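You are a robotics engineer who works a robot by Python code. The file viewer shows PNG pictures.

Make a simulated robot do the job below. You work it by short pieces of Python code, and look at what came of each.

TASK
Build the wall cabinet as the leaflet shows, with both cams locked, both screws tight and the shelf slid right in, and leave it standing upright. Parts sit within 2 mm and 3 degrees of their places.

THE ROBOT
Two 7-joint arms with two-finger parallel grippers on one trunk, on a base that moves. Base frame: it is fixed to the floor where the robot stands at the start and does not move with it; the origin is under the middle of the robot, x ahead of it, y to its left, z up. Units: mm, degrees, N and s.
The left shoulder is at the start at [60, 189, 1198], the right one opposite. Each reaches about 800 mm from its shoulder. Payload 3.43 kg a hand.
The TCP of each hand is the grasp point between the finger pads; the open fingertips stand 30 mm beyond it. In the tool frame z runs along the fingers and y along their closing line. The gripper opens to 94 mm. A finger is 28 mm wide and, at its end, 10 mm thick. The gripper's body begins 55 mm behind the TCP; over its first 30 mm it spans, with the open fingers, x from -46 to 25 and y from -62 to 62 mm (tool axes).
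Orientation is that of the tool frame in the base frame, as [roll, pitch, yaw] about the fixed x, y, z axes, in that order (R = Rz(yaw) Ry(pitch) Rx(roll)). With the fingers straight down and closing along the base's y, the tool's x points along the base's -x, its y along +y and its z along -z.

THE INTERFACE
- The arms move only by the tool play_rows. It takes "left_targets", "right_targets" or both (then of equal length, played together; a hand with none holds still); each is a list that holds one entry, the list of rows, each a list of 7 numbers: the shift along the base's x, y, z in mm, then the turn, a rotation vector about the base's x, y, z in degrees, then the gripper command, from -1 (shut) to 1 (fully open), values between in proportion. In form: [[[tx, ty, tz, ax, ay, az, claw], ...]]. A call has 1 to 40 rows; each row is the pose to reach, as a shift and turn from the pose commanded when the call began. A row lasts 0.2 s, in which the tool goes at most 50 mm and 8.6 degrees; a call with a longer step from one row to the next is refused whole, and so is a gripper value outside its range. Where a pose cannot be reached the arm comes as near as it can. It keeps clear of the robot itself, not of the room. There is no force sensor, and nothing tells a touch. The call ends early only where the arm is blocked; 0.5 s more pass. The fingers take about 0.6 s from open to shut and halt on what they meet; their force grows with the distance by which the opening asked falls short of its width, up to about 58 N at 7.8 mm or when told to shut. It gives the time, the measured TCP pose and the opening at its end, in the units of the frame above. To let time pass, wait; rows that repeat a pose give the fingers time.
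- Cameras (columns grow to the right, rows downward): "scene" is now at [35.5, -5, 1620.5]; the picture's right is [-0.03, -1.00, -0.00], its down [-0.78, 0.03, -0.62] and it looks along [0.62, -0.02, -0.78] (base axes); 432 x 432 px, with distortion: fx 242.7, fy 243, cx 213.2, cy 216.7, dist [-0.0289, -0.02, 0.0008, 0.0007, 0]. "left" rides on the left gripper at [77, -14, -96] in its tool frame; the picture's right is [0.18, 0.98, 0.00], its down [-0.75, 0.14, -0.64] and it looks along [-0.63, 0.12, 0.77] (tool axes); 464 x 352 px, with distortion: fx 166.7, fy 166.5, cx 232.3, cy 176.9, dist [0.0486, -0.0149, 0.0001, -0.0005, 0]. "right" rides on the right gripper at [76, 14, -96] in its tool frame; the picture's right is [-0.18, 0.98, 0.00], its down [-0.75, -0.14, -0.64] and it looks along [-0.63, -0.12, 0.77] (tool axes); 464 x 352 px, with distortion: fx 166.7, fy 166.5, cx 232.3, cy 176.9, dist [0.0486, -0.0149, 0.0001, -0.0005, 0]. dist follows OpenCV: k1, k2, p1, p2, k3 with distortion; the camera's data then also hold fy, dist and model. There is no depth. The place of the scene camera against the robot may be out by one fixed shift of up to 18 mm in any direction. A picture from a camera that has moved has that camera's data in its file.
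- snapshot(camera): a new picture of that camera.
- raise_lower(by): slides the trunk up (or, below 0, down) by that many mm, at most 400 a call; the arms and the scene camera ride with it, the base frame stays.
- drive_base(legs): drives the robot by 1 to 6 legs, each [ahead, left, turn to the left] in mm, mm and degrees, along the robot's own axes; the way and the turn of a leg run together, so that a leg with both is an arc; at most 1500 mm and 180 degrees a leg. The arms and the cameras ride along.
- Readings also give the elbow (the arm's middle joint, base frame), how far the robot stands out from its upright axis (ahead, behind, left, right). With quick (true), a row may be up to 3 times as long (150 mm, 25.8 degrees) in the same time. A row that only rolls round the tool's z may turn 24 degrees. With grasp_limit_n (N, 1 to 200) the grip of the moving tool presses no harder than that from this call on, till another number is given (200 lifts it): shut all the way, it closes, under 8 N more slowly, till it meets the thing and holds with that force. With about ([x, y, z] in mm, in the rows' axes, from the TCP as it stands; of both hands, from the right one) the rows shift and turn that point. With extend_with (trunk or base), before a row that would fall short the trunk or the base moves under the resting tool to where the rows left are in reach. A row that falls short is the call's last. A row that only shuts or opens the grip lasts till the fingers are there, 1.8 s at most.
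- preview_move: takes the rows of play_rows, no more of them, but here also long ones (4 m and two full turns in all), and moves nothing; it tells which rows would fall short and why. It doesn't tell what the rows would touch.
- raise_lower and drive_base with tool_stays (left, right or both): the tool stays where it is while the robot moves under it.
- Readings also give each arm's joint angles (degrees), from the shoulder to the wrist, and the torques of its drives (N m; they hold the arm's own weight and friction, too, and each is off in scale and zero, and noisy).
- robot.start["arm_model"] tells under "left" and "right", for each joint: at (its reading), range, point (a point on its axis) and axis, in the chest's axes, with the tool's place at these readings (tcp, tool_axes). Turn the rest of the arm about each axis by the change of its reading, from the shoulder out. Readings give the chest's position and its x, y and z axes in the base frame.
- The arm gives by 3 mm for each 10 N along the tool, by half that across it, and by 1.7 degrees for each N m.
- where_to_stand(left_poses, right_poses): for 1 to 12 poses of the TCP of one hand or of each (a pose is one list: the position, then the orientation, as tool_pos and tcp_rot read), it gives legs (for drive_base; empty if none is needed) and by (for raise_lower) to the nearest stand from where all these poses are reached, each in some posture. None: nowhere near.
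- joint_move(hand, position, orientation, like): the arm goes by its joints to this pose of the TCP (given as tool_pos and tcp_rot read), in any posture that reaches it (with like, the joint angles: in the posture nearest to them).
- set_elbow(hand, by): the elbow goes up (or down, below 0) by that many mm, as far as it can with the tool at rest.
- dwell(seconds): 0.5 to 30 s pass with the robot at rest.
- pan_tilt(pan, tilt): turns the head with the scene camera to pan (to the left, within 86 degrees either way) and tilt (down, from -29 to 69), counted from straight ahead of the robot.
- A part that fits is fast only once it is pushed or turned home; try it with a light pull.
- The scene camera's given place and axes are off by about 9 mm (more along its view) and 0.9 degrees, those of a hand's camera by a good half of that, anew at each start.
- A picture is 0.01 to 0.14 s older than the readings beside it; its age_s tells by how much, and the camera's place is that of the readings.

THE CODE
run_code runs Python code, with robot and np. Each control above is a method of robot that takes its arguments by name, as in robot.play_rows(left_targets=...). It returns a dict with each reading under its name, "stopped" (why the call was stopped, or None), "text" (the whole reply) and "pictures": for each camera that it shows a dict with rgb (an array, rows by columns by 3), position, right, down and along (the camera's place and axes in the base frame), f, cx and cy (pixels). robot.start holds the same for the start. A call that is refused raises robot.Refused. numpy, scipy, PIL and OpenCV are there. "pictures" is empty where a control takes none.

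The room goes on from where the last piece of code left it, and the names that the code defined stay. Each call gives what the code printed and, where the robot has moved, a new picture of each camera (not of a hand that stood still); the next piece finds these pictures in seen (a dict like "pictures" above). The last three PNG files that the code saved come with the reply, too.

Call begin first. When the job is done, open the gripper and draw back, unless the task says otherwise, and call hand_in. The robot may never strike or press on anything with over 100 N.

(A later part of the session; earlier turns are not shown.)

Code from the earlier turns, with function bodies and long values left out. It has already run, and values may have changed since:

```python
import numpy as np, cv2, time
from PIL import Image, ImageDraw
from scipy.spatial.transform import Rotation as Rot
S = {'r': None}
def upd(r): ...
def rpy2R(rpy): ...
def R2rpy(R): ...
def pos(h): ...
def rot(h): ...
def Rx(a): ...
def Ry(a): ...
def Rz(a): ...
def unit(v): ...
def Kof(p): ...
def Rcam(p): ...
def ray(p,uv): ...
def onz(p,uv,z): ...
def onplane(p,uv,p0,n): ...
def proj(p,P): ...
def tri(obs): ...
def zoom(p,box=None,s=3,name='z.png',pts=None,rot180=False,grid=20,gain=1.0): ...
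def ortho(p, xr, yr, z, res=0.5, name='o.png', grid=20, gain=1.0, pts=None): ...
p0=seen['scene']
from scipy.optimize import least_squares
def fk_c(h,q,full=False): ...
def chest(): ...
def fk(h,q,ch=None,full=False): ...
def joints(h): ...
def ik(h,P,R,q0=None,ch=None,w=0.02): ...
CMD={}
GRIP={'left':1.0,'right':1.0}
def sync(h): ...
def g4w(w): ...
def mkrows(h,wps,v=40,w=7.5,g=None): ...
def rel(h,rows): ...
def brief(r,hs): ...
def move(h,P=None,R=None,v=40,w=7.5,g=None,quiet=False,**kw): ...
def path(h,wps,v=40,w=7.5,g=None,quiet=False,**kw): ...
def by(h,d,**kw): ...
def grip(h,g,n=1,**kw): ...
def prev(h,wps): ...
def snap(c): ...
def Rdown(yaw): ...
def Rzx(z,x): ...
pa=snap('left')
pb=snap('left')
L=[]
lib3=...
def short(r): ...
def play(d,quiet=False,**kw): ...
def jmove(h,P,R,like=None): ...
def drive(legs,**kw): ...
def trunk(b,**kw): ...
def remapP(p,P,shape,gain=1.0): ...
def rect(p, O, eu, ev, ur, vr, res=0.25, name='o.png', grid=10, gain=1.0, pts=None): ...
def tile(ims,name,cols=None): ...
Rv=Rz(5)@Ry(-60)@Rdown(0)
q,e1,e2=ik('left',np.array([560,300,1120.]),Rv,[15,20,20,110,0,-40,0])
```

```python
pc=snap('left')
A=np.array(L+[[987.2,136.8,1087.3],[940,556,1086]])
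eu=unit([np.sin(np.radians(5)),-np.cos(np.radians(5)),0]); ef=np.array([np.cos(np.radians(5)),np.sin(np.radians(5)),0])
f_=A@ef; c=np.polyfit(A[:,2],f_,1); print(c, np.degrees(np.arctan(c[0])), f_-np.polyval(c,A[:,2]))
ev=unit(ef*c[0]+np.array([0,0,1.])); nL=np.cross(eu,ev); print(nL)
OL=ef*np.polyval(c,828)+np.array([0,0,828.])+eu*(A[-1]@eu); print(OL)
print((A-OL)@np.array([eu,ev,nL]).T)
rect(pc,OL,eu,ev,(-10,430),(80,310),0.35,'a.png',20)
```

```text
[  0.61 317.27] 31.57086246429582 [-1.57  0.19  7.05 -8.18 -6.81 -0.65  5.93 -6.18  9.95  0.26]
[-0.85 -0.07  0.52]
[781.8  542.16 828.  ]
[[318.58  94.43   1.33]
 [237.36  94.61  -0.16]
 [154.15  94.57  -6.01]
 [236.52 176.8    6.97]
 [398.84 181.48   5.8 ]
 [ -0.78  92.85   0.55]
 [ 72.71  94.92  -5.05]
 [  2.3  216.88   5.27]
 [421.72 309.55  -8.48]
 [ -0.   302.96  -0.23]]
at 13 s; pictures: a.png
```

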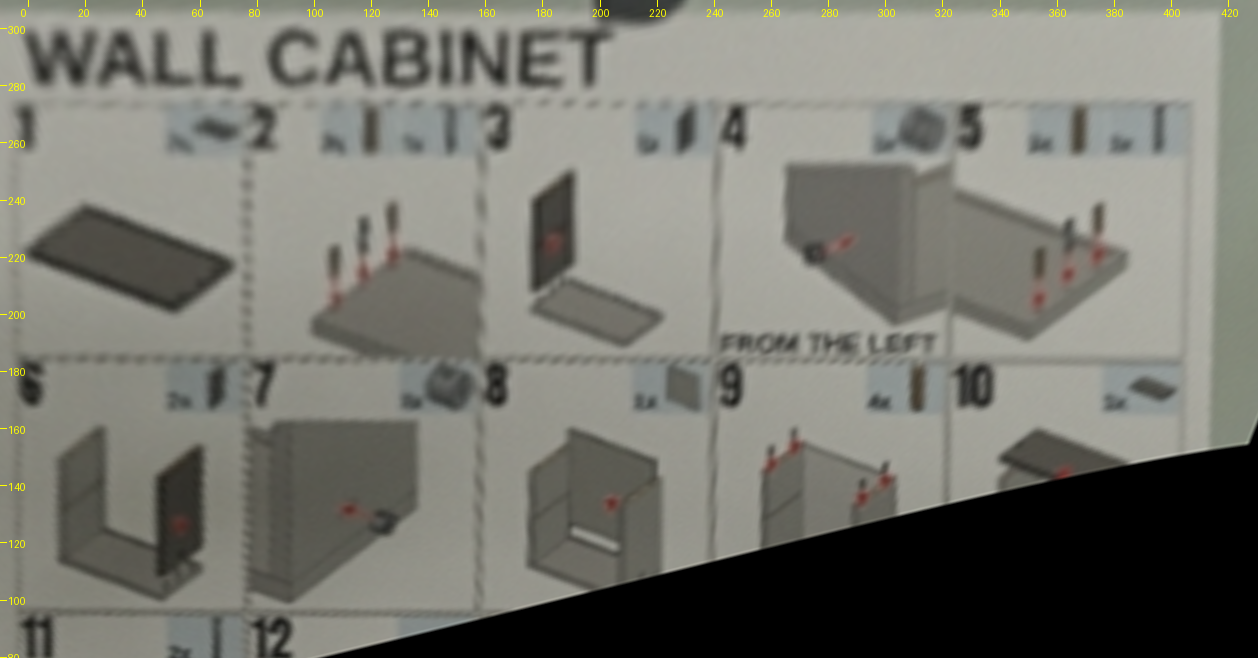

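```python
RL=Rzx(-nL,-ev)
LP={}
def cell(u,v,d=65):
    P=OL+eu*(u-14)+ev*(v+48)+nL*d
    move('left',P,RL,quiet=True); p=snap('left'); LP[(u,v)]=p
    return rect(p,OL,eu,ev,(u-46,u+46),(v-48,v+48),0.16,None,0,1.3)
for u in (37,200,363):
    for v in (230,50): print(np.round(ik('left',OL+eu*(u-14)+ev*(v+48)+nL*65,RL)[0]),ik('left',OL+eu*(u-14)+ev*(v+48)+nL*65,RL)[1:])
ims=[cell(u,230) for u in (37,118,200,281,363)]
tile(ims[:2],'a.png'); tile(ims[2:4],'b.png'); tile(ims[4:],'c.png')
```

```text
[  21.   72.   -5.   50. -111.  -19.  100.] (np.float64(0.0955991984485621), np.float64(0.027054092301350825))
[ 25.  66.  17.  65. -45. -31.  26.] (np.float64(0.015089262495548122), np.float64(0.00391328396166546))
[  5.  60.   2.  65. -39.  -6.  37.] (np.float64(0.04174048755776216), np.float64(0.01749987246107743))
[  6.  56.  28.  72.  -9. -34.   4.] (np.float64(0.00728179762198193), np.float64(0.0009134965340661008))
[-13.  65.  -6.  65.  79. -11. -72.] (np.float64(0.1148263375700192), np.float64(0.043763086491691305))
[-15.  60.  22.  72.  24. -34. -12.] (np.float64(0.012154413894468145), np.float64(0.004633628281876575))
at 20 s; pictures: scene, left, a.png, b.png, c.png
```

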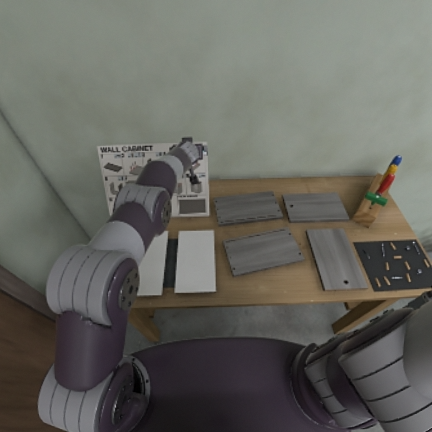

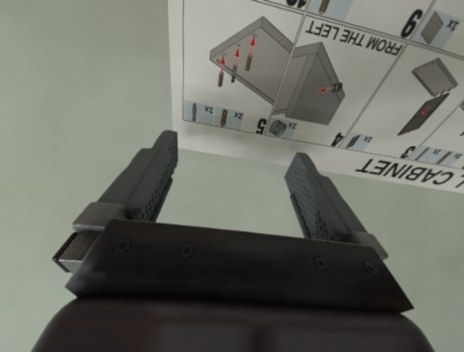

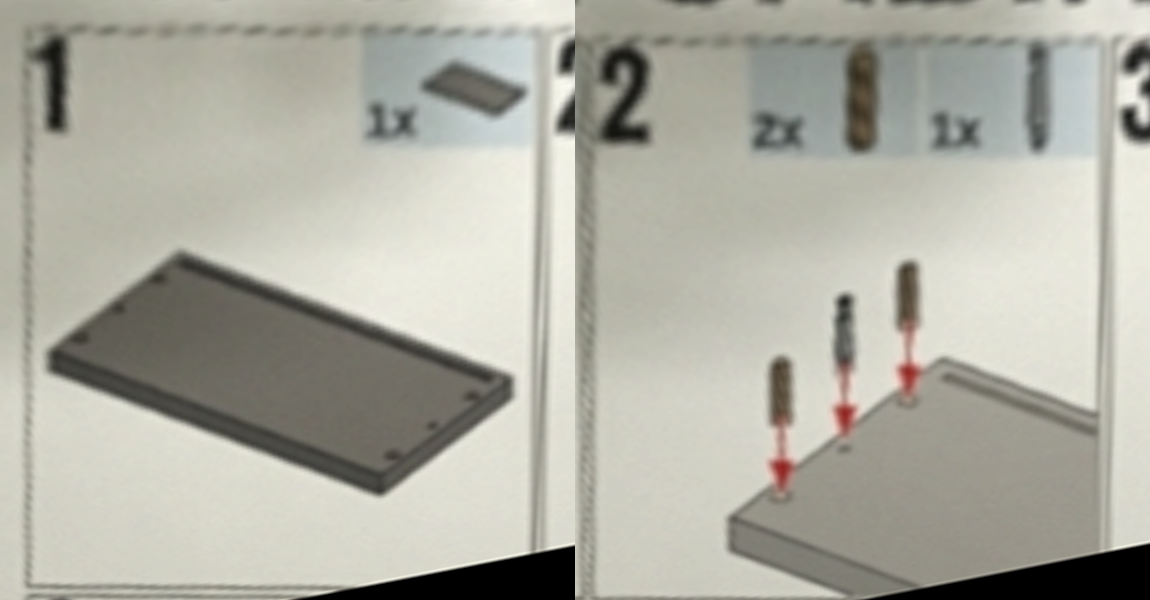

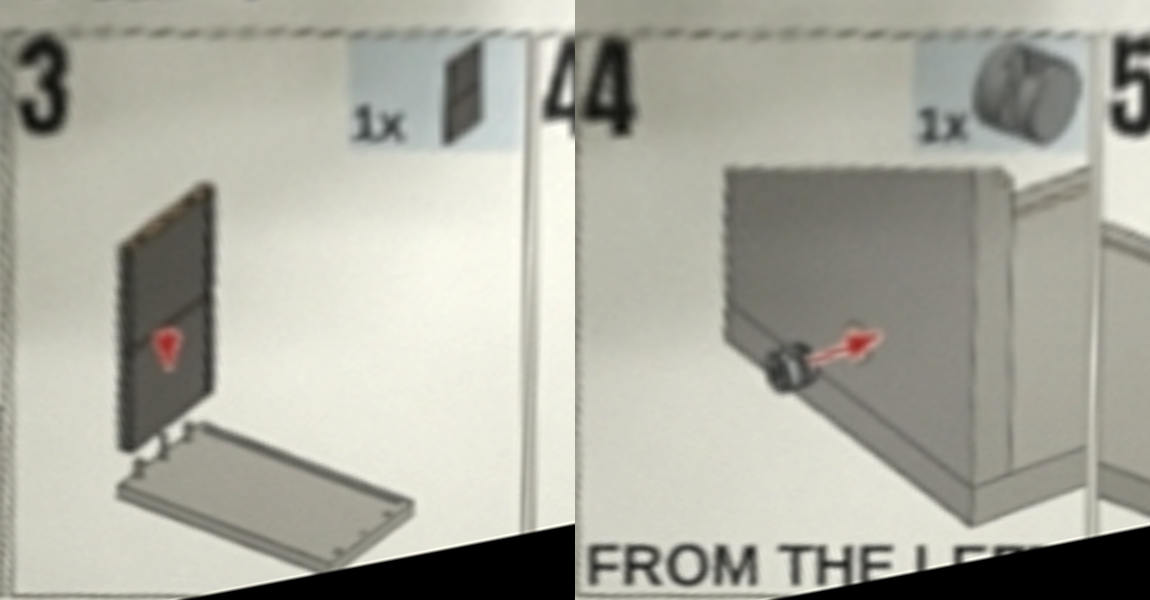

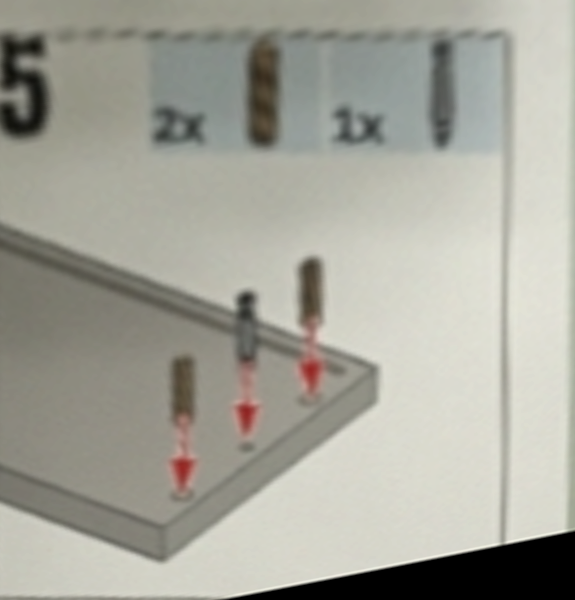

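```python
def cell(u,v,d=65):
    P=OL+eu*(u-14)+ev*(v+36)+nL*d
    move('left',P,RL,quiet=True); p=snap('left'); LP[(u,v)]=p
    return rect(p,OL,eu,ev,(u-46,u+46),(v-48,v+48),0.16,None,0,1.3)
ims=[cell(u,140) for u in (363,281,200,118,37)][::-1]
tile(ims[:2],'a.png'); tile(ims[2:4],'b.png'); tile(ims[4:],'c.png')
```

```text
at 26 s; pictures: scene, left, a.png, b.png, c.png
```

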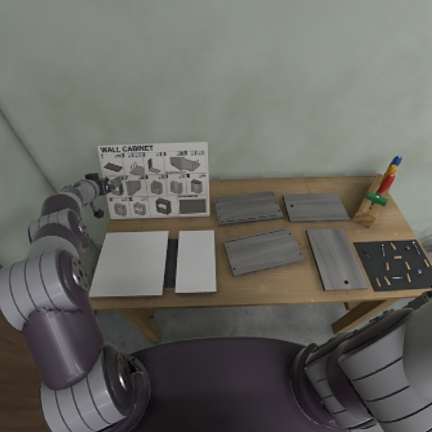

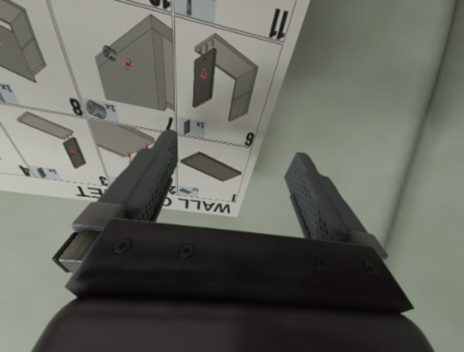

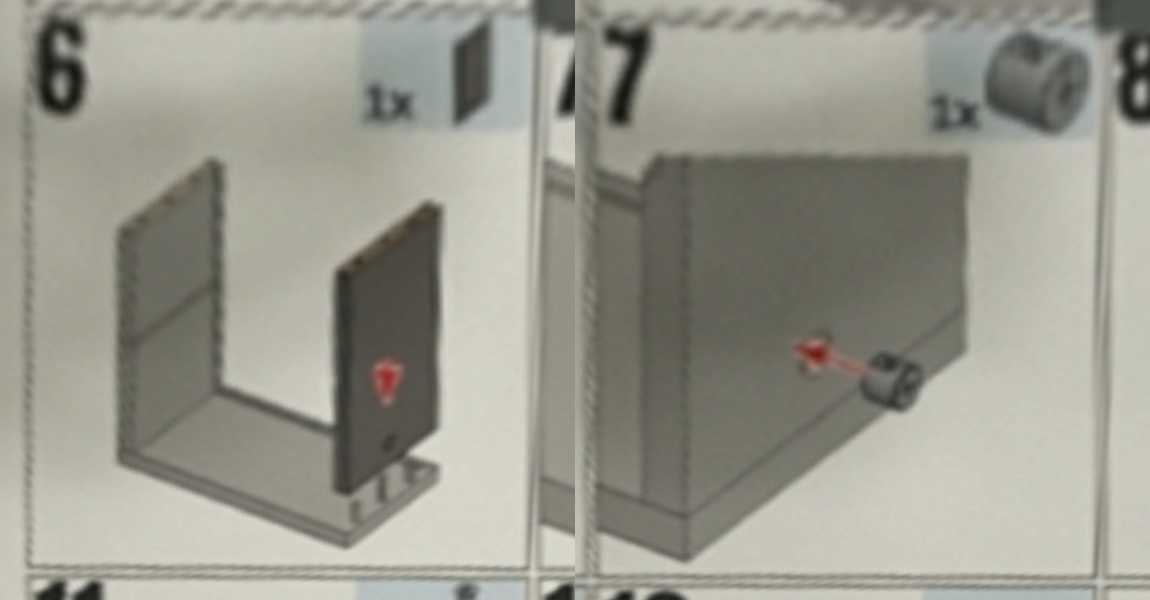

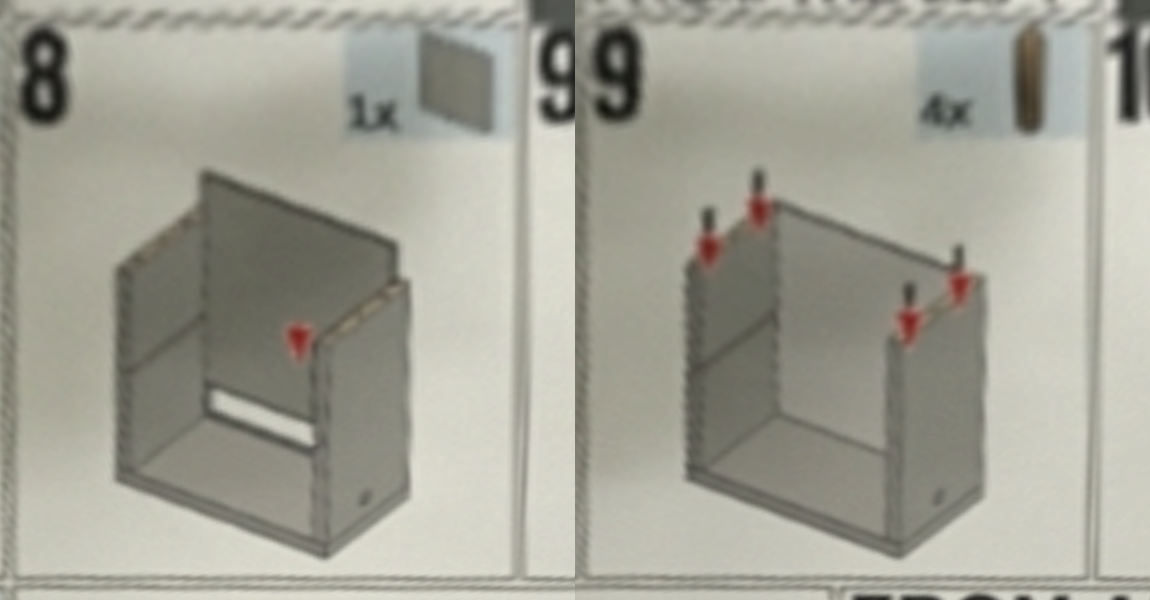

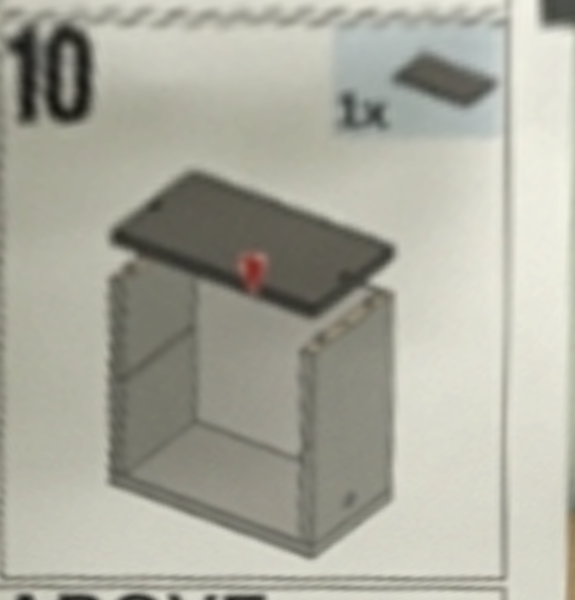

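```python
ims=[cell(u,52) for u in (37,118,195,280,355)]
tile(ims[:2],'a.png'); tile(ims[2:3],'b.png'); tile(ims[3:],'c.png')
```

```text
at 32 s; pictures: scene, left, a.png, b.png, c.png
```

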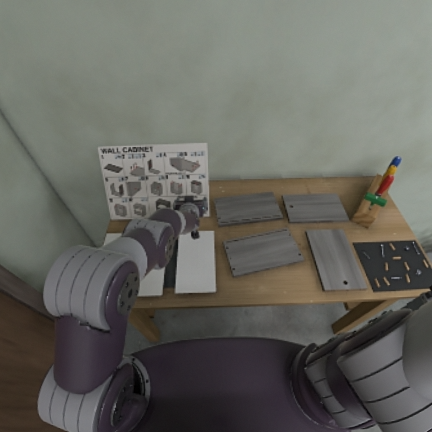

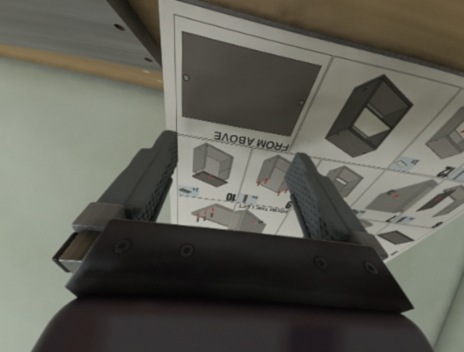

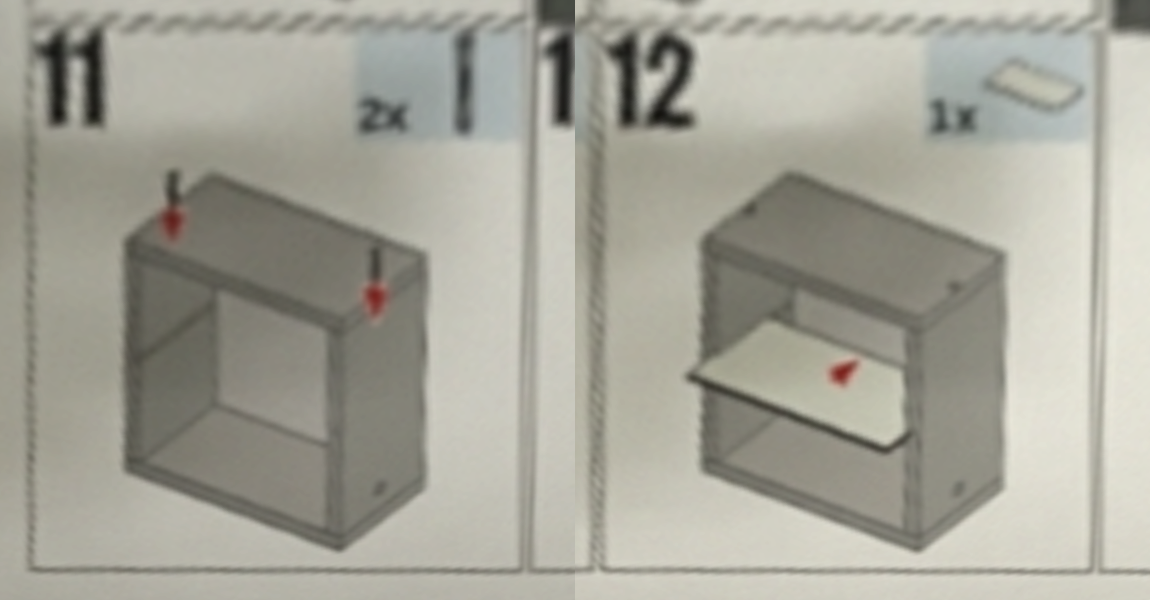

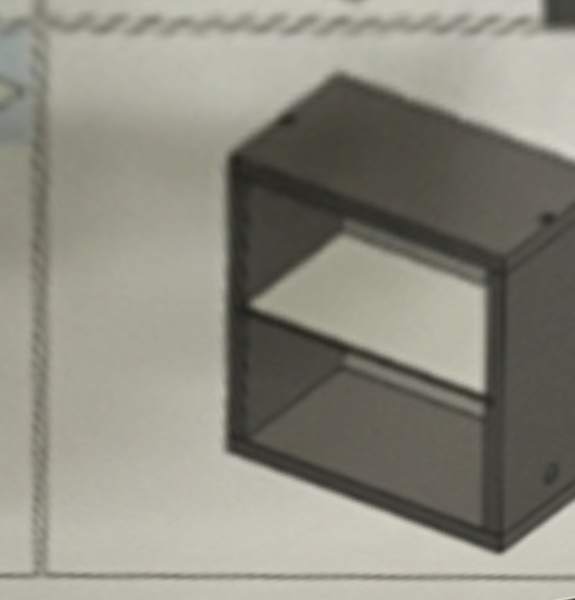

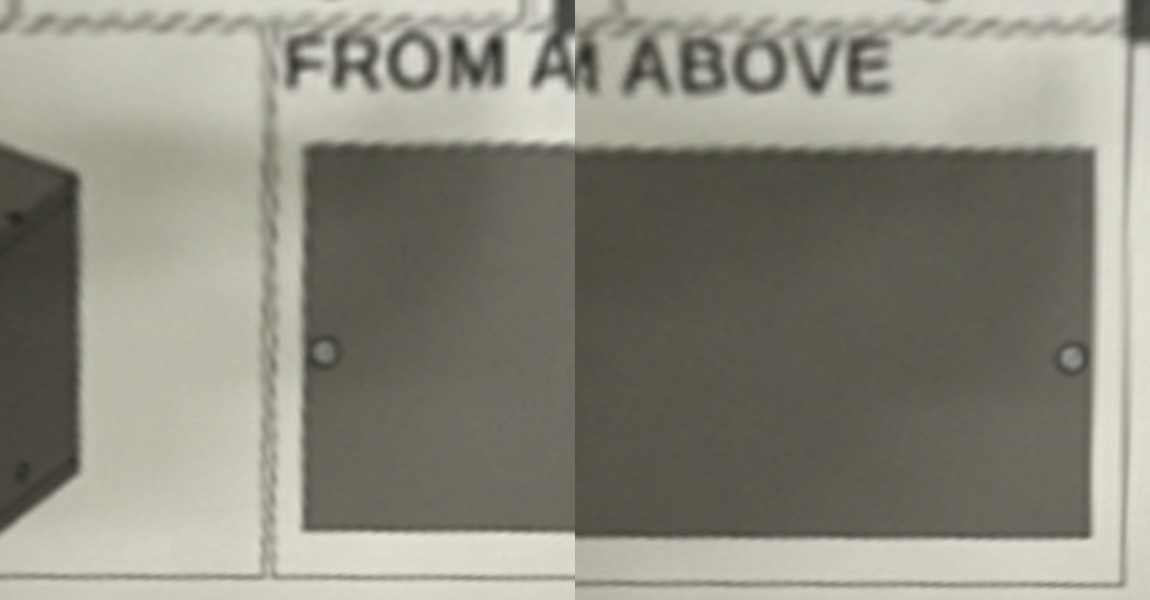

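```python
move('left',[600,300,1080],RL)
for k,p in list(LP.items())+[(0,pa),(1,pb),(2,pc)]:
    print(k, p['tR'].T@(p['position']-p['tp']), R2rpy(p['tR'].T@Rcam(p)), p['age_s'])
for i in range(3):
    p=snap('left'); print(p['tp'],p['position'],S['r']['time'],S['r']['left_joint angles'],S['r']['left_joint torques'])
```

```text
t=34.3 left: pos [ 598.9  300.9 1080.5] rot [-179.7   58.2 -174.6] w 94.4 q [  2. -19.  76. 100.  -3. -36.   2.] 
(37, 230) [ 77.94 -13.95 -97.29] [-39.91  -0.08  79.48] 0.032
(118, 230) [ 78.25 -14.53 -96.64] [-40.07   0.07  79.3 ] 0.054
(200, 230) [ 77.03 -14.   -97.18] [-39.94   0.    79.43] 0.028
(281, 230) [ 77.01 -12.58 -97.17] [-39.93   0.03  79.29] 0.032
(363, 230) [ 76.76 -14.13 -97.49] [-39.92  -0.02  79.37] 0.053
(363, 140) [ 75.81 -14.14 -97.51] [-39.88  -0.02  79.37] 0.041
(281, 140) [ 76.73 -14.01 -97.19] [-40.08   0.04  79.4 ] 0.03
(200, 140) [ 76.85 -13.77 -95.87] [-40.1   -0.03  79.38] 0.035
(118, 140) [ 76.74 -12.79 -97.47] [-39.9    0.02  79.33] 0.04
(37, 140) [ 76.64 -13.43 -97.61] [-40.01   0.05  79.43] 0.027
(37, 52) [ 76.18 -13.84 -98.21] [-39.94   0.12  79.34] 0.051
(118, 52) [ 75.1  -13.52 -96.56] [-40.     0.02  79.33] 0.056
(195, 52) [ 76.4  -13.87 -97.29] [-39.91   0.05  79.41] 0.027
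(280, 52) [ 77.08 -14.91 -97.86] [-39.92  -0.18  79.4 ] 0.049
(355, 52) [ 77.01 -13.37 -98.51] [-39.88  -0.12  79.38] 0.036
0 [ 77.16 -14.86 -98.78] [-39.98  -0.05  79.4 ] 0.051
1 [ 75.29 -15.13 -96.06] [-39.99   0.09  79.32] 0.04
2 [ 76.4  -12.69 -97.71] [-39.87  -0.1   79.42] 0.055
[ 598.9  300.9 1080.5] [ 476.6  276.6 1066.4] 34.3 [1.6, -18.7, 76.4, 100.1, -2.7, -36.0, 1.5] [0.27, -6.62, -8.76, -3.93, 0.03, -1.1, 0.09]
[ 598.9  300.9 1080.5] [ 476.6  276.6 1066.4] 34.3 [1.6, -18.7, 76.4, 100.1, -2.7, -36.0, 1.5] [0.27, -6.62, -8.76, -3.93, 0.03, -1.1, 0.09]
[ 598.9  300.9 1080.5] [ 476.6  276.6 1066.4] 34.3 [1.6, -18.7, 76.4, 100.1, -2.7, -36.0, 1.5] [0.27, -6.62, -8.76, -3.93, 0.03, -1.1, 0.09]
at 34 s; pictures: scene, left
```

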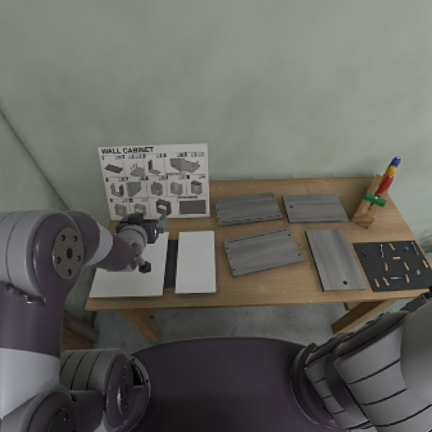

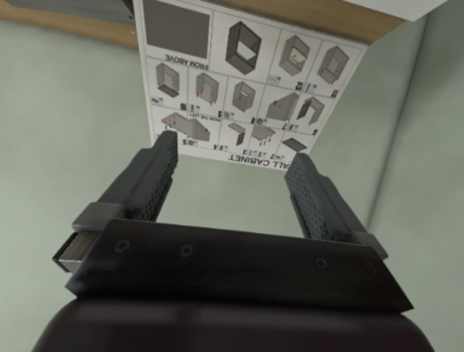

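```python
CAL_L=[]
cen=OL+eu*230+ev*170
poses=[]
for roll,yaw,pit,d in [(0,0,0,130),(40,0,0,130),(85,0,-10,130),(130,-10,0,140),(160,0,10,140),(100,-25,10,120),(50,-30,-15,120),(0,-25,15,130),(-40,-10,-10,110),(-85,10,10,130),(-130,20,0,140),(-160,5,15,130),(-90,25,-15,120),(-30,30,15,120),(0,0,-20,150)]:
    R=Rz(yaw)@Rot.from_rotvec(-eu*np.radians(pit)).as_matrix()@RL@Rz(roll)
    P=cen-R[:,2]*d-R[:,0]*45
    poses.append((P,R)); print(roll,yaw,pit,P,(P-OL)@nL,np.round(ik('left',P,R,[2,10,50,100,0,-36,roll])[0]))
print(prev('left',poses[:8]))
```

```text
0 0 0 [ 803.64  313.19 1079.24] 129.99999999999997 [ -0.  33.  36.  73.   0. -20.  -0.]
40 0 0 [ 800.67  283.9  1070.27] 130.0 [ -4.  35.  33.  76.   8. -23. -46.]
85 0 -10 [ 775.42  265.72 1024.28] 128.7060575071473 [ -7.  39.  41.  78.   8. -47. -88.]
130 -10 0 [ 753.59  298.17 1021.49] 143.3601011443389 [  3.  13.  94.  28. 138.  17.  84.]
160 0 10 [ 759.56  293.89 1034.1 ] 145.21600142420314 [ -2.  15.  76.  43.  30.  -3. 171.]
100 -25 10 [ 786.12  311.63 1046.62] 127.91044064930797 [  8.  34.  44.  58.  88.  24. 149.]
50 -30 -15 [ 779.18  334.67 1034.79] 125.89559265912743 [ 16.  44.  44.  61. -59. -54. -22.]
0 -25 15 [ 837.24  340.18 1098.18] 109.39827185883948 [   9.   54.    5.   62. -129.  -30.  107.]
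-40 -10 -10 [ 803.75  357.42 1045.34] 108.87537440752246 [ 10.  45.  30.  75. -29. -41.  55.]
-85 10 10 [ 787.48  339.59 1062.03] 132.7510549596344 [ 0. 26. 54. 54. 80. -8. 11.]
-130 20 0 [ 754.11  295.22 1021.49] 143.1382459286875 [ -10.   17.   91.   24. -105.   27. -106.]
-160 5 15 [ 769.58  315.1  1038.18] 137.26838575348847 [  -1.   21.   67.   44.  -38.    7. -158.]
-90 25 -15 [ 768.4   302.25 1007.06] 122.93297756482004 [ -13.   40.   58.   54. -132.   52. -111.]
-30 30 15 [ 833.21  308.14 1086.78] 109.22366424747693 [ -9.  53.   9.  61. 126. -32. -70.]
0 0 -20 [ 753.11  308.77 1047.01] 156.3447995675412 [ -0.  33.  51.  78.  -0. -60.  -0.]
every row is in reach
at 34 s; pictures: scene
```

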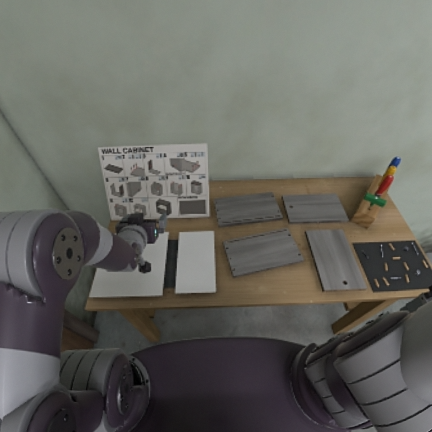

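```python
def calposes(lst,cen):
    out=[]
    for roll,yaw,pit,d in lst:
        R=Rz(yaw)@Rot.from_rotvec(-eu*np.radians(pit)).as_matrix()@RL@Rz(roll)
        out.append((cen-R[:,2]*d-R[:,0]*45,R))
    return out
for P,R in calposes([(0,0,0,130),(40,0,-5,130),(85,0,-20,130),(130,-10,-25,140),(150,5,-15,140),(100,-25,-25,120),(50,-30,-15,120),(0,-20,-5,130),(-40,-10,-15,110),(-85,10,-20,130),(-130,15,-25,140),(-150,0,-15,130),(-90,25,-25,120),(-30,30,-10,120),(0,0,-20,150)],cen):
    try: move('left',P,R)
    except RuntimeError: break
    CAL_L.append(snap('left'))
tile([rect(p,OL,eu,ev,(-20,430),(-10,310),1.5,None,0) for p in CAL_L],'a.png',4)
```

```text
t=36.1 left: pos [ 802.9  313.4 1080.6] rot [-179.6   58.1 -174.8] w 94.4 q [  0.  24.  56.  57.  -2. -14.   2.] 
t=37.8 left: pos [ 792.3  284.  1061.7] rot [128.   43.1 122.9] w 94.4 q [ -4.  24.  59.  60.   7. -26. -45.] 
t=39.7 left: pos [ 768.5  267.2 1003.7] rot [101.7   4.6  96.2] w 94.4 q [ -6.  36.  66.  56.   8. -56. -88.] 
t=41.5 left: pos [744.9 299.5 959.6] rot [ 98.3 -39.8  79.9] w 94.4 q [   4.   47.   67.   50.  -15.  -68. -126.] 
t=42.8 left: pos [751.  273.8 976.1] rot [120.8 -56.3  73.5] w 94.4 q [  -8.   37.   66.   57.   15.  -54. -155.] 
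t=45.0 left: pos [761.2 322.7 978.2] rot [96.6 -9.9 69. ] w 94.4 q [ 14.  51.  57.  49. -43. -66. -84.] 
t=47.5 left: pos [ 779.7  335.1 1034.5] rot [111.7  38.   78.7] w 94.4 q [ 16.  44.  43.  62. -59. -54. -22.] 
t=49.7 left: pos [ 797.2  345.2 1071.3] rot [-179.7   63.2  165.4] w 94.4 q [ 12.  39.  32.  73. -54. -36.  33.] 
t=51.4 left: pos [ 797.3  359.2 1038.1] rot [-114.9   47.2 -113.9] w 94.4 q [ 11.  45.  36.  72. -27. -49.  52.] 
t=53.4 left: pos [ 755.1  331.7 1003.2] rot [-101.7    5.   -76.3] w 94.4 q [ -2.  45.  44.  77.  12. -65.  82.] 
t=56.0 left: pos [745.4 304.7 960.8] rot [-98.6 -39.5 -64.3] w 94.4 q [ -9.  55.  47.  67.  25. -74. 125.] 
t=57.8 left: pos [752.8 333.8 972.4] rot [-120.5  -56.   -59.1] w 94.4 q [  4.  46.  47.  73.  -4. -60. 151.] 
t=60.4 left: pos [764.5 299.7 987.7] rot [-96.7   0.1 -60.1] w 94.4 q [-14.  56.  40.  66.  41. -69.  78.] 
t=62.6 left: pos [ 796.   283.  1053.3] rot [-128.8   53.8  -88.2] w 94.4 q [-16.  49.  23.  75.  62. -48.  -1.] 
t=64.6 left: pos [ 752.   310.3 1045.8] rot [ 179.8   78.3 -175.3] w 94.4 q [  0.  40.  38.  89.  -1. -64.   0.]
at 65 s; pictures: scene, left, a.png
```

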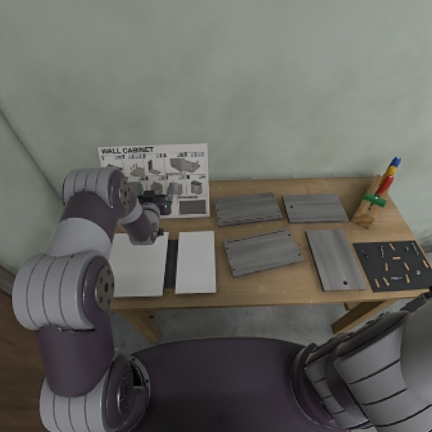

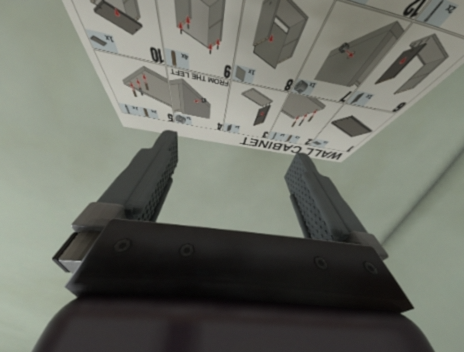

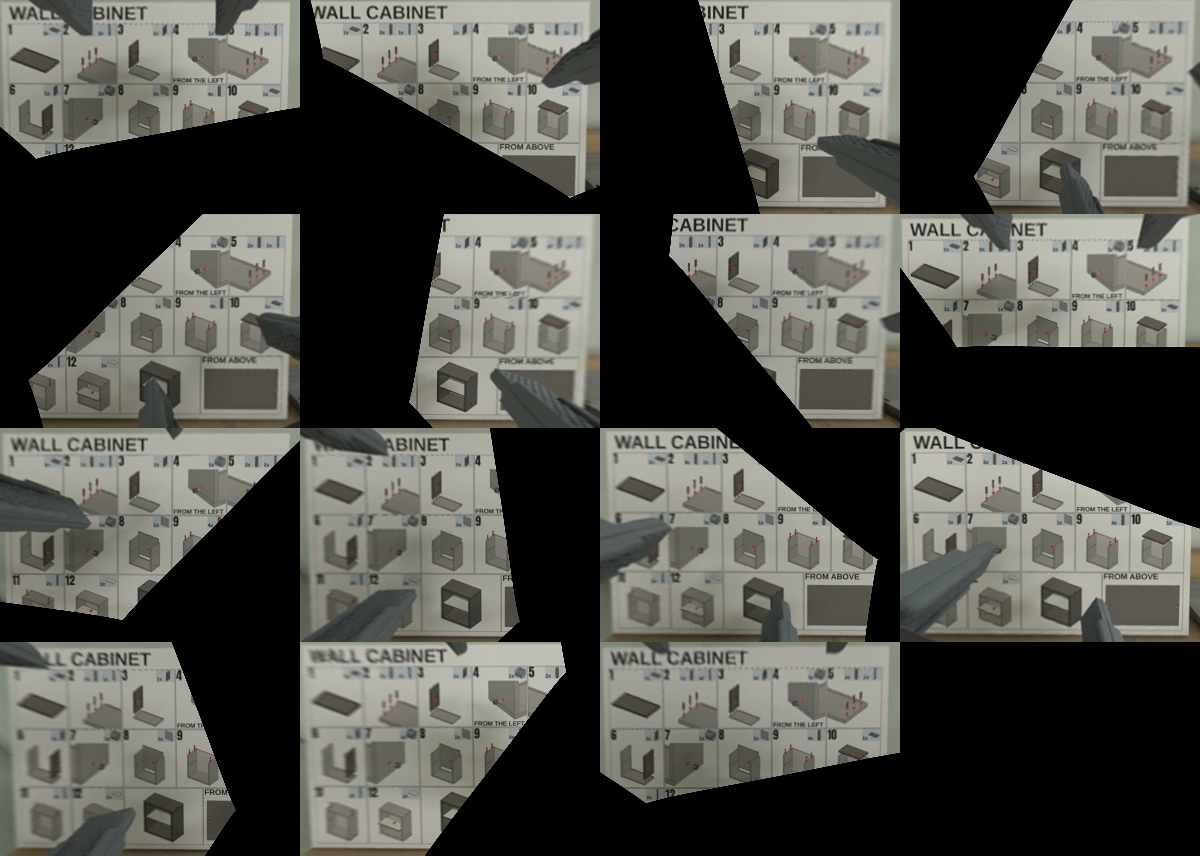

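```python
lib4 = r'''
from scipy.sparse import lil_matrix
def gmask(h):
    m=np.full((352,464),255,np.uint8)
    L=[(0,352),(0,300),(45,255),(70,198),(135,143),(160,124),(184,124),(184,215),(278,222),(278,170),(290,146),(314,146),(335,172),(395,230),(464,310),(464,352)]
    L=np.array(L,np.int32)
    if h=='right': L[:,0]=473-L[:,0]; L=np.array([(464,352),(464,300),(428,230),(410,195),(340,140),(315,122),(290,122),(290,212),(194,218),(194,170),(182,143),(160,143),(135,170),(80,228),(0,320),(0,352)],np.int32)
    cv2.fillPoly(m,[L],0); m[:3]=0;m[:,:3]=0;m[:,-3:]=0
    return m
def corr(p,x):
    q=dict(p); Rc=Rcam(p); q['position']=np.array(p['position'],float)+Rc@x[3:6]
    R=Rc@Rot.from_rotvec(np.radians(x[:3])).as_matrix()
    q['right'],q['down'],q['along']=R[:,0],R[:,1],R[:,2]; return q
def fproj(p,P,Rc=None,c0=None):
    Rc=Rcam(p) if Rc is None else Rc; c0=p['position'] if c0 is None else c0
    c=(P-c0)@Rc; x=c[:,0]/c[:,2];y=c[:,1]/c[:,2];r2=x*x+y*y;k1,k2,p1,p2,k3=p['dist']
    f=1+k1*r2+k2*r2*r2
    return np.c_[p['f']*(x*f+2*p1*x*y+p2*(r2+2*x*x))+p['cx'], p['fy']*(y*f+p1*(r2+2*y*y)+2*p2*x*y)+p['cy']]
def rectg(p,h,O,eu,ev,ur,vr,res):
    us=np.arange(ur[0],ur[1],res); vs=np.arange(vr[1],vr[0],-res); U,V=np.meshgrid(us,vs)
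    P=np.array(O,float)+U.reshape(-1,1)*np.array(eu)+V.reshape(-1,1)*np.array(ev)
    g=cv2.cvtColor(remapP(p,P,U.shape),cv2.COLOR_RGB2GRAY).astype(np.float32)
    q=dict(p); q['rgb']=gmask(h); m=remapP(q,P,U.shape)>200
    return g,m
def match(pics,h,O,eu,ev,ur,vr,res=0.7,hw=14,sr=14,thr=0.85,nf=120):
    G=[rectg(p,h,O,eu,ev,ur,vr,res) for p in pics]; G=[(cv2.GaussianBlur(g,(0,0),1.0),m) for g,m in G]
    H,W=G[0][0].shape; feats=[]; taken=np.full((H,W),255,np.uint8); k=2*(hw+3)+1
    E=[cv2.erode(m.astype(np.uint8),np.ones((k,k),np.uint8)) for g,m in G]
    for i,(g,m) in enumerate(G):
        mk=E[i]*taken; b=hw+sr+2; mk[:b]=0;mk[-b:]=0;mk[:,:b]=0;mk[:,-b:]=0
        c=cv2.goodFeaturesToTrack(g,nf,0.1,18,mask=mk,blockSize=11)
        if c is None: continue
        for x,y in c.reshape(-1,2).astype(int):
            if cv2.cornerMinEigenVal(g[y-hw:y+hw+1,x-hw:x+hw+1],11)[hw,hw]<8: continue
            feats.append((i,x,y)); cv2.circle(taken,(int(x),int(y)),18,0,-1)
    obs=[]; uv0=[]
    for i,x,y in feats:
        T=G[i][0][y-hw:y+hw+1,x-hw:x+hw+1]; o=[]
        for j,(g,m) in enumerate(G):
            if not E[j][y,x]: continue
            r=cv2.matchTemplate(g[y-hw-sr:y+hw+sr+1,x-hw-sr:x+hw+sr+1],T,cv2.TM_CCOEFF_NORMED)
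            _,mx,_,(a,b)=cv2.minMaxLoc(r)
            if mx<thr or a in(0,2*sr) or b in (0,2*sr): continue
            da=(r[b,a-1]-r[b,a+1])/(2*(r[b,a-1]-2*mx+r[b,a+1])); db=(r[b-1,a]-r[b+1,a])/(2*(r[b-1,a]-2*mx+r[b+1,a]))
            P=np.array(O)+(ur[0]+(x+a+da-sr)*res)*eu+(vr[1]-(y+b+db-sr)*res)*ev
            o.append((j,fproj(pics[j],P[None])[0]))
        if len(o)>=3:
            for j,u in o: obs.append((j,len(uv0),u[0],u[1]))
            uv0.append((ur[0]+x*res,vr[1]-y*res))
    return np.array(obs),np.array(uv0)
def ba(pics,obs,uv0,O,eu,ev,x0=None,percam=None):
    n=np.cross(eu,ev); J=obs[:,0].astype(int); Kk=obs[:,1].astype(int); N=len(uv0); M=len(pics)
    RC=[Rcam(p) for p in pics]
    def f(x):
        uv=x[9:9+2*N].reshape(-1,2); P=O+uv[:,:1]*eu+uv[:,1:]*ev+(x[6]+x[7]*uv[:,:1]/100+x[8]*uv[:,1:]/100)*n
        dR=Rot.from_rotvec(np.radians(x[:3])).as_matrix(); e=np.zeros((len(obs),2))
        for j,p in enumerate(pics):
            s=J==j
            if not s.any(): continue
            R=RC[j]@dR; c=p['position']+RC[j]@x[3:6]
            if percam: d=x[9+2*N+6*j:15+2*N+6*j]; R=Rot.from_rotvec(np.radians(d[:3])).as_matrix()@R; c=c+d[3:]
            e[s]=fproj(p,P[Kk[s]],R,c)-obs[s,2:]
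        if percam: return np.r_[e.ravel(),(x[9+2*N:].reshape(-1,6)/np.repeat(percam,3)).ravel()*0.15]
        return e.ravel()
    nx=9+2*N+(6*M if percam else 0); A=lil_matrix((2*len(obs)+(6*M if percam else 0),nx),dtype=int); A[:2*len(obs),:9]=1
    for i,k in enumerate(Kk):
        A[2*i:2*i+2,9+2*k:11+2*k]=1
        if percam: A[2*i:2*i+2,9+2*N+6*J[i]:15+2*N+6*J[i]]=1
    if percam:
        for i in range(6*M): A[2*len(obs)+i,9+2*N+i]=1
    x=np.zeros(nx); x[9:9+2*N]=uv0.ravel()
    if x0 is not None: x[:6]=x0
    s=least_squares(f,x,jac_sparsity=A,loss='soft_l1',f_scale=0.3,x_scale='jac',max_nfev=60,tr_options=dict(atol=1e-10,btol=1e-10))
    e=f(s.x)[:2*len(obs)].reshape(-1,2); return s.x,e
def newplane(O,eu,ev,x):
    n=np.cross(eu,ev); O=O+x[6]*n; a=unit(eu+x[7]/100*n); b=ev+x[8]/100*n; b=unit(b-a*(a@b)); return O,a,b
'''
open('lib4.py','w').write(lib4); exec(lib4)
t=time.time()
pics=CAL_L+list(LP.values())
obs,uv0=match(pics,'left',OL,eu,ev,(-30,440),(-20,325)); print(len(obs),len(uv0),time.time()-t)
x,e=ba(pics,obs,uv0,OL,eu,ev); print(x[:9],np.median(np.abs(e)),np.sqrt((e**2).mean()),time.time()-t)
for j in range(len(pics)): s=obs[:,0]==j; print(j,s.sum(),np.median(e[s],0),np.median(np.abs(e[s]),0))
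```

```text
2809 250 2.318047285079956
[-0.14  0.05  0.04 -3.09 -4.28  6.16 -8.61  0.31  2.86] 0.37412072941219776 0.8207953811196592 2.9021785259246826
0 116 [ 0.56 -1.02] [0.56 1.02]
1 119 [-0.01 -0.38] [0.26 0.38]
2 100 [1.02 0.21] [1.02 0.22]
3 111 [-0.32 -0.73] [0.34 0.74]
4 107 [0.27 1.16] [0.31 1.16]
5 103 [ 0.67 -0.15] [0.67 0.17]
6 120 [-0.28 -0.85] [0.29 0.86]
7 104 [-0.19  1.2 ] [0.22 1.2 ]
8 119 [-0.72  0.74] [0.75 0.74]
9 114 [ 0.04 -0.17] [0.12 0.29]
10 130 [0.12 1.29] [0.24 1.29]
11 128 [ 0.18 -0.06] [0.23 0.14]
12 92 [-0.36  0.09] [0.36 0.19]
13 148 [ 0.66 -0.56] [0.66 0.57]
14 136 [0.06 0.93] [0.21 0.93]
15 37 [-0.04 -0.21] [0.12 0.21]
16 47 [-1.21  1.17] [1.21 1.17]
17 62 [0.32 0.03] [0.32 0.17]
18 68 [-0.55 -0.09] [0.55 0.15]
19 56 [-0.68  0.04] [0.68 0.12]
20 88 [ 0.51 -0.04] [0.51 0.12]
21 89 [ 0.09 -0.23] [0.14 0.25]
22 106 [0.09 0.13] [0.11 0.15]
23 82 [-0.51  0.07] [0.51 0.1 ]
24 48 [ 0.36 -1.04] [0.37 1.04]
25 64 [ 0.04 -0.01] [0.12 0.11]
26 81 [-0.06  0.2 ] [0.47 0.26]
27 87 [-0.    0.05] [0.17 0.14]
28 76 [ 0.42 -0.07] [0.42 0.16]
29 71 [-0.79  0.06] [0.79 0.23]
at 65 s; pictures: none, as the robot has not moved
```

```python
x1=x[:6].copy(); O2,eu2,ev2=newplane(OL,eu,ev,x)
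pics2=[corr(p,x1) for p in pics]
obs,uv0=match(pics2,'left',O2,eu2,ev2,(-30,440),(-20,325),sr=6)
x,e=ba(pics,obs,uv0,O2,eu2,ev2,x1,percam=(0.1,0.7)); print(x[:9],np.median(np.abs(e)))
N=len(uv0); D=x[9+2*N:].reshape(-1,6)
cm=calposes([(0,0,0,130),(40,0,-5,130),(85,0,-20,130),(130,-10,-25,140),(150,5,-15,140),(100,-25,-25,120),(50,-30,-15,120),(0,-20,-5,130),(-40,-10,-15,110),(-85,10,-20,130),(-130,15,-25,140),(-150,0,-15,130),(-90,25,-25,120),(-30,30,-10,120),(0,0,-20,150)],cen)
cm+=[(OL+eu*(u-14)+ev*(v+(48 if v==230 else 36))+nL*65,RL) for u,v in LP]
A=[];B=[]
for j,p in enumerate(pics):
    q=corr(p,x[:6]); c=q['position']+D[j,3:]; R=Rot.from_rotvec(np.radians(D[j,:3])).as_matrix()@Rcam(q)
    a=np.r_[p['tR'].T@(c-p['tp']),R2rpy(p['tR'].T@R)]; b=np.r_[cm[j][1].T@(c-cm[j][0]),R2rpy(cm[j][1].T@R)]
    A.append(a);B.append(b); print(j,D[j],a,b)
print(D.std(0)); print(np.mean(A,0),np.std(A,0)); print(np.mean(B,0),np.std(B,0))
```

```text
[-0.13 -0.01 -0.01 -2.75 -3.97  5.88 -0.2   0.33 -0.03] 0.05442674876992726
0 [-0.06  0.06  0.04 -0.36  0.19 -0.85] [ 75.84 -15.76 -90.83 -40.11   0.09  79.32] [ 74.51 -15.27 -92.65 -39.74  -0.07  79.21]
1 [-0.01  0.05 -0.04 -0.57  0.32 -0.11] [ 75.98 -15.91 -90.4  -39.99   0.04  79.46] [ 76.72 -14.79 -90.58 -39.95  -0.18  79.65]
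2 [-0.01 -0.03 -0.08  0.07  0.51  1.46] [ 76.8  -15.93 -89.69 -40.18  -0.1   79.41] [ 78.46 -14.31 -89.89 -39.92  -0.12  79.67]
3 [-0.    0.04  0.06 -0.74  1.2   0.47] [ 77.68 -17.54 -89.87 -40.09  -0.04  79.36] [ 77.25 -18.29 -91.03 -39.78   0.02  79.43]
4 [ 0.08  0.03  0.01 -0.21 -1.33 -0.45] [ 75.34 -17.86 -89.89 -39.94  -0.15  79.39] [ 76.15 -17.86 -90.28 -39.96  -0.02  79.62]
5 [-0.13 -0.11 -0.09 -0.32  0.85  0.39] [ 75.3  -16.73 -89.03 -40.17   0.04  79.26] [ 76.76 -18.02 -91.19 -40.04   0.11  79.21]
6 [-0.06 -0.02 -0.04  0.79 -0.22 -1.23] [ 76.33 -16.24 -90.22 -40.23   0.02  79.34] [ 76.61 -15.54 -90.2  -39.98  -0.26  79.29]
7 [ 0.02 -0.06  0.05  0.05 -0.41  1.15] [ 74.85 -15.72 -90.1  -39.97  -0.03  79.35] [ 74.52 -16.62 -90.69 -39.76   0.07  79.17]
8 [-0.06 -0.13 -0.03  0.1   0.15  0.81] [ 75.9  -16.41 -89.93 -40.11  -0.    79.38] [ 74.47 -15.84 -90.89 -40.01  -0.02  79.38]
9 [ 0.03  0.01  0.03 -0.25 -0.7   0.25] [ 74.02 -17.3  -89.12 -40.17   0.07  79.36] [ 72.89 -17.27 -90.91 -39.92   0.18  79.51]
10 [-0.04 -0.05  0.01 -0.06  1.24 -1.43] [ 73.58 -17.36 -89.98 -40.06  -0.05  79.25] [ 74.37 -17.61 -89.31 -40.23  -0.17  79.41]
11 [ 0.02 -0.12  0.03  0.01 -0.39 -0.54] [ 75.65 -15.5  -89.82 -40.05  -0.2   79.49] [ 74.05 -17.35 -90.26 -39.93  -0.11  79.69]
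12 [-0.04  0.01  0.03 -0.43 -0.26  0.87] [ 74.43 -17.82 -88.31 -40.19   0.17  79.22] [ 74.59 -18.94 -88.97 -40.13   0.32  79.33]
13 [ 0.01  0.1   0.06 -0.06 -0.29 -1.02] [ 74.79 -16.33 -88.31 -40.16   0.08  79.34] [ 74.66 -14.73 -90.38 -39.91   0.02  79.73]
14 [ 0.1  -0.01  0.03  0.17  0.3   1.06] [ 74.52 -16.06 -89.78 -40.06  -0.07  79.38] [ 75.72 -14.21 -90.68 -39.91  -0.14  79.44]
15 [-0.03  0.06  0.03 -0.48  0.02 -0.09] [ 77.06 -16.46 -90.59 -39.98  -0.07  79.43] [ 76.96 -15.89 -92.28 -39.63  -0.16  79.22]
16 [ 0.05 -0.   -0.06  0.44 -0.92  1.04] [ 75.94 -18.04 -89.82 -40.21   0.04  79.37] [ 76.05 -15.63 -89.9  -39.76  -0.03  79.21]
17 [-0.01  0.07  0.03  0.68  0.16 -0.05] [ 75.5  -16.47 -89.5  -40.     0.03  79.4 ] [ 73.57 -15.31 -89.52 -39.75  -0.09  79.19]
18 [ 0.04 -0.11 -0.06 -0.3  -0.68 -0.33] [ 76.26 -15.78 -90.24 -40.16  -0.04  79.34] [ 74.84 -13.15 -92.57 -39.83  -0.03  79.18]
19 [ 0.08 -0.07 -0.03  0.08 -0.54 -0.3 ] [ 75.78 -17.24 -90.25 -40.14  -0.04  79.44] [ 74.85 -15.89 -91.87 -39.8   -0.04  79.23]
20 [ 0.02  0.03  0.03 -0.36  0.34 -0.05] [ 74.81 -16.34 -90.71 -39.99   0.01  79.36] [ 75.11 -14.11 -91.1  -39.84  -0.13  79.15]
21 [-0.03 -0.03 -0.11  0.18  0.58 -0.32] [ 75.64 -16.01 -89.77 -40.22  -0.09  79.42] [ 75.   -14.2  -91.9  -39.77  -0.16  79.21]
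22 [ 0.06  0.05  0.05  0.21 -0.31  0.21] [ 75.34 -16.66 -88.77 -40.2    0.04  79.4 ] [ 75.16 -12.55 -92.24 -39.73  -0.13  79.19]
23 [ 0.01  0.04 -0.06  0.21 -0.46  0.18] [ 75.28 -15.83 -90.37 -39.98  -0.03  79.37] [ 75.99 -11.67 -91.81 -39.73  -0.14  79.16]
24 [-0.06  0.12  0.03  0.23  0.22 -0.99] [ 76.12 -15.78 -89.82 -40.02   0.05  79.37] [ 76.26 -12.44 -91.16 -39.63  -0.24  79.15]
25 [-0.02 -0.01 -0.04 -0.29  0.29 -0.34] [ 75.38 -16.07 -91.19 -40.07   0.06  79.34] [ 75.24 -13.73 -91.83 -39.7   -0.13  79.13]
26 [-0.06  0.05 -0.   -1.11 -0.26  0.21] [ 74.3  -16.24 -90.57 -40.08  -0.02  79.28] [ 75.14 -15.21 -90.24 -39.75  -0.    79.12]
27 [-0.05 -0.01  0.05  0.48 -0.25 -0.05] [ 74.98 -16.72 -89.81 -40.06   0.04  79.33] [ 73.41 -15.89 -88.82 -39.71  -0.04  79.17]
28 [ 0.02  0.06  0.02  0.59  0.57 -0.02] [ 75.53 -16.99 -90.26 -40.    -0.16  79.4 ] [ 75.73 -16.81 -89.83 -39.79   0.01  79.14]
29 [ 0.01 -0.04  0.04  1.6   0.17  0.17] [ 74.8  -15.93 -90.18 -40.06  -0.11  79.36] [ 76.47 -16.36 -89.84 -39.84  -0.03  79.15]
[0.05 0.06 0.05 0.51 0.58 0.7 ]
[ 75.46 -16.5  -89.9  -40.09  -0.01  79.37] [0.88 0.7  0.66 0.08 0.08 0.06]
[ 75.38 -15.52 -90.76 -39.85  -0.06  79.31] [1.22 1.79 1.03 0.14 0.12 0.19]
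at 65 s; pictures: none, as the robot has not moved
```

```python
MOUNT={'left':(np.array([75.45,-16.5,-89.9]),rpy2R([-40.09,-0.01,79.37]))}; XC={'left':x[:6].copy()}
OL2,eu2,ev2=newplane(O2,eu2,ev2,x); print(OL2,eu2,ev2)
path('left',[([620,380,1150],Rz(15)@Ry(-40)@Rdown(0)),([430,480,1150],Rdown(30))])
cenR=OL+eu*280+ev*170
lst=[(0,25,-15,140),(40,25,-20,130),(85,30,-25,130),(130,30,-25,140),(150,20,-20,140),(100,5,-25,120),(50,0,-15,120),(0,10,5,130),(-40,40,-15,110),(-85,45,-20,130),(-130,35,-25,140),(-150,25,-15,130),(-90,10,-25,120),(-30,50,-10,120),(0,25,-20,160)]
q=[-30,40,30,80,0,-50,0]
for (P,R),l in zip(calposes(lst,cenR),lst):
    q,a,b=ik('right',P,R,q); print(P,round((P-OL)@nL),np.round(q),round(a,1),round(b,1))
```

```text
[789.28 542.81 823.39] [ 0.08 -1.    0.  ] [0.5  0.04 0.87]
!! None ["left hand out of reach, approached as far as the arm can: row 7 (row 7: the arm can't take that pose from this posture; short by 20.0 mm and 4.0 degrees)"]
t=66.6 left: pos [ 603.4  390.7 1149.2] rot [-179.8   37.1 -163.5] w 94.4 q [ 13.  19.  -4. 130. -37.  -2.  35.] 
Traceback (most recent call last):
  File "code21", line 4, in <module>
    path('left',[([620,380,1150],Rz(15)@Ry(-40)@Rdown(0)),([430,480,1150],Rdown(30))])
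    ~~~~^^^^^^^^^^^^^^^^^^^^^^^^^^^^^^^^^^^^^^^^^^^^^^^^^^^^^^^^^^^^^^^^^^^^^^^^^^^^^^
RuntimeError: move did not complete
at 67 s; pictures: scene, left
```

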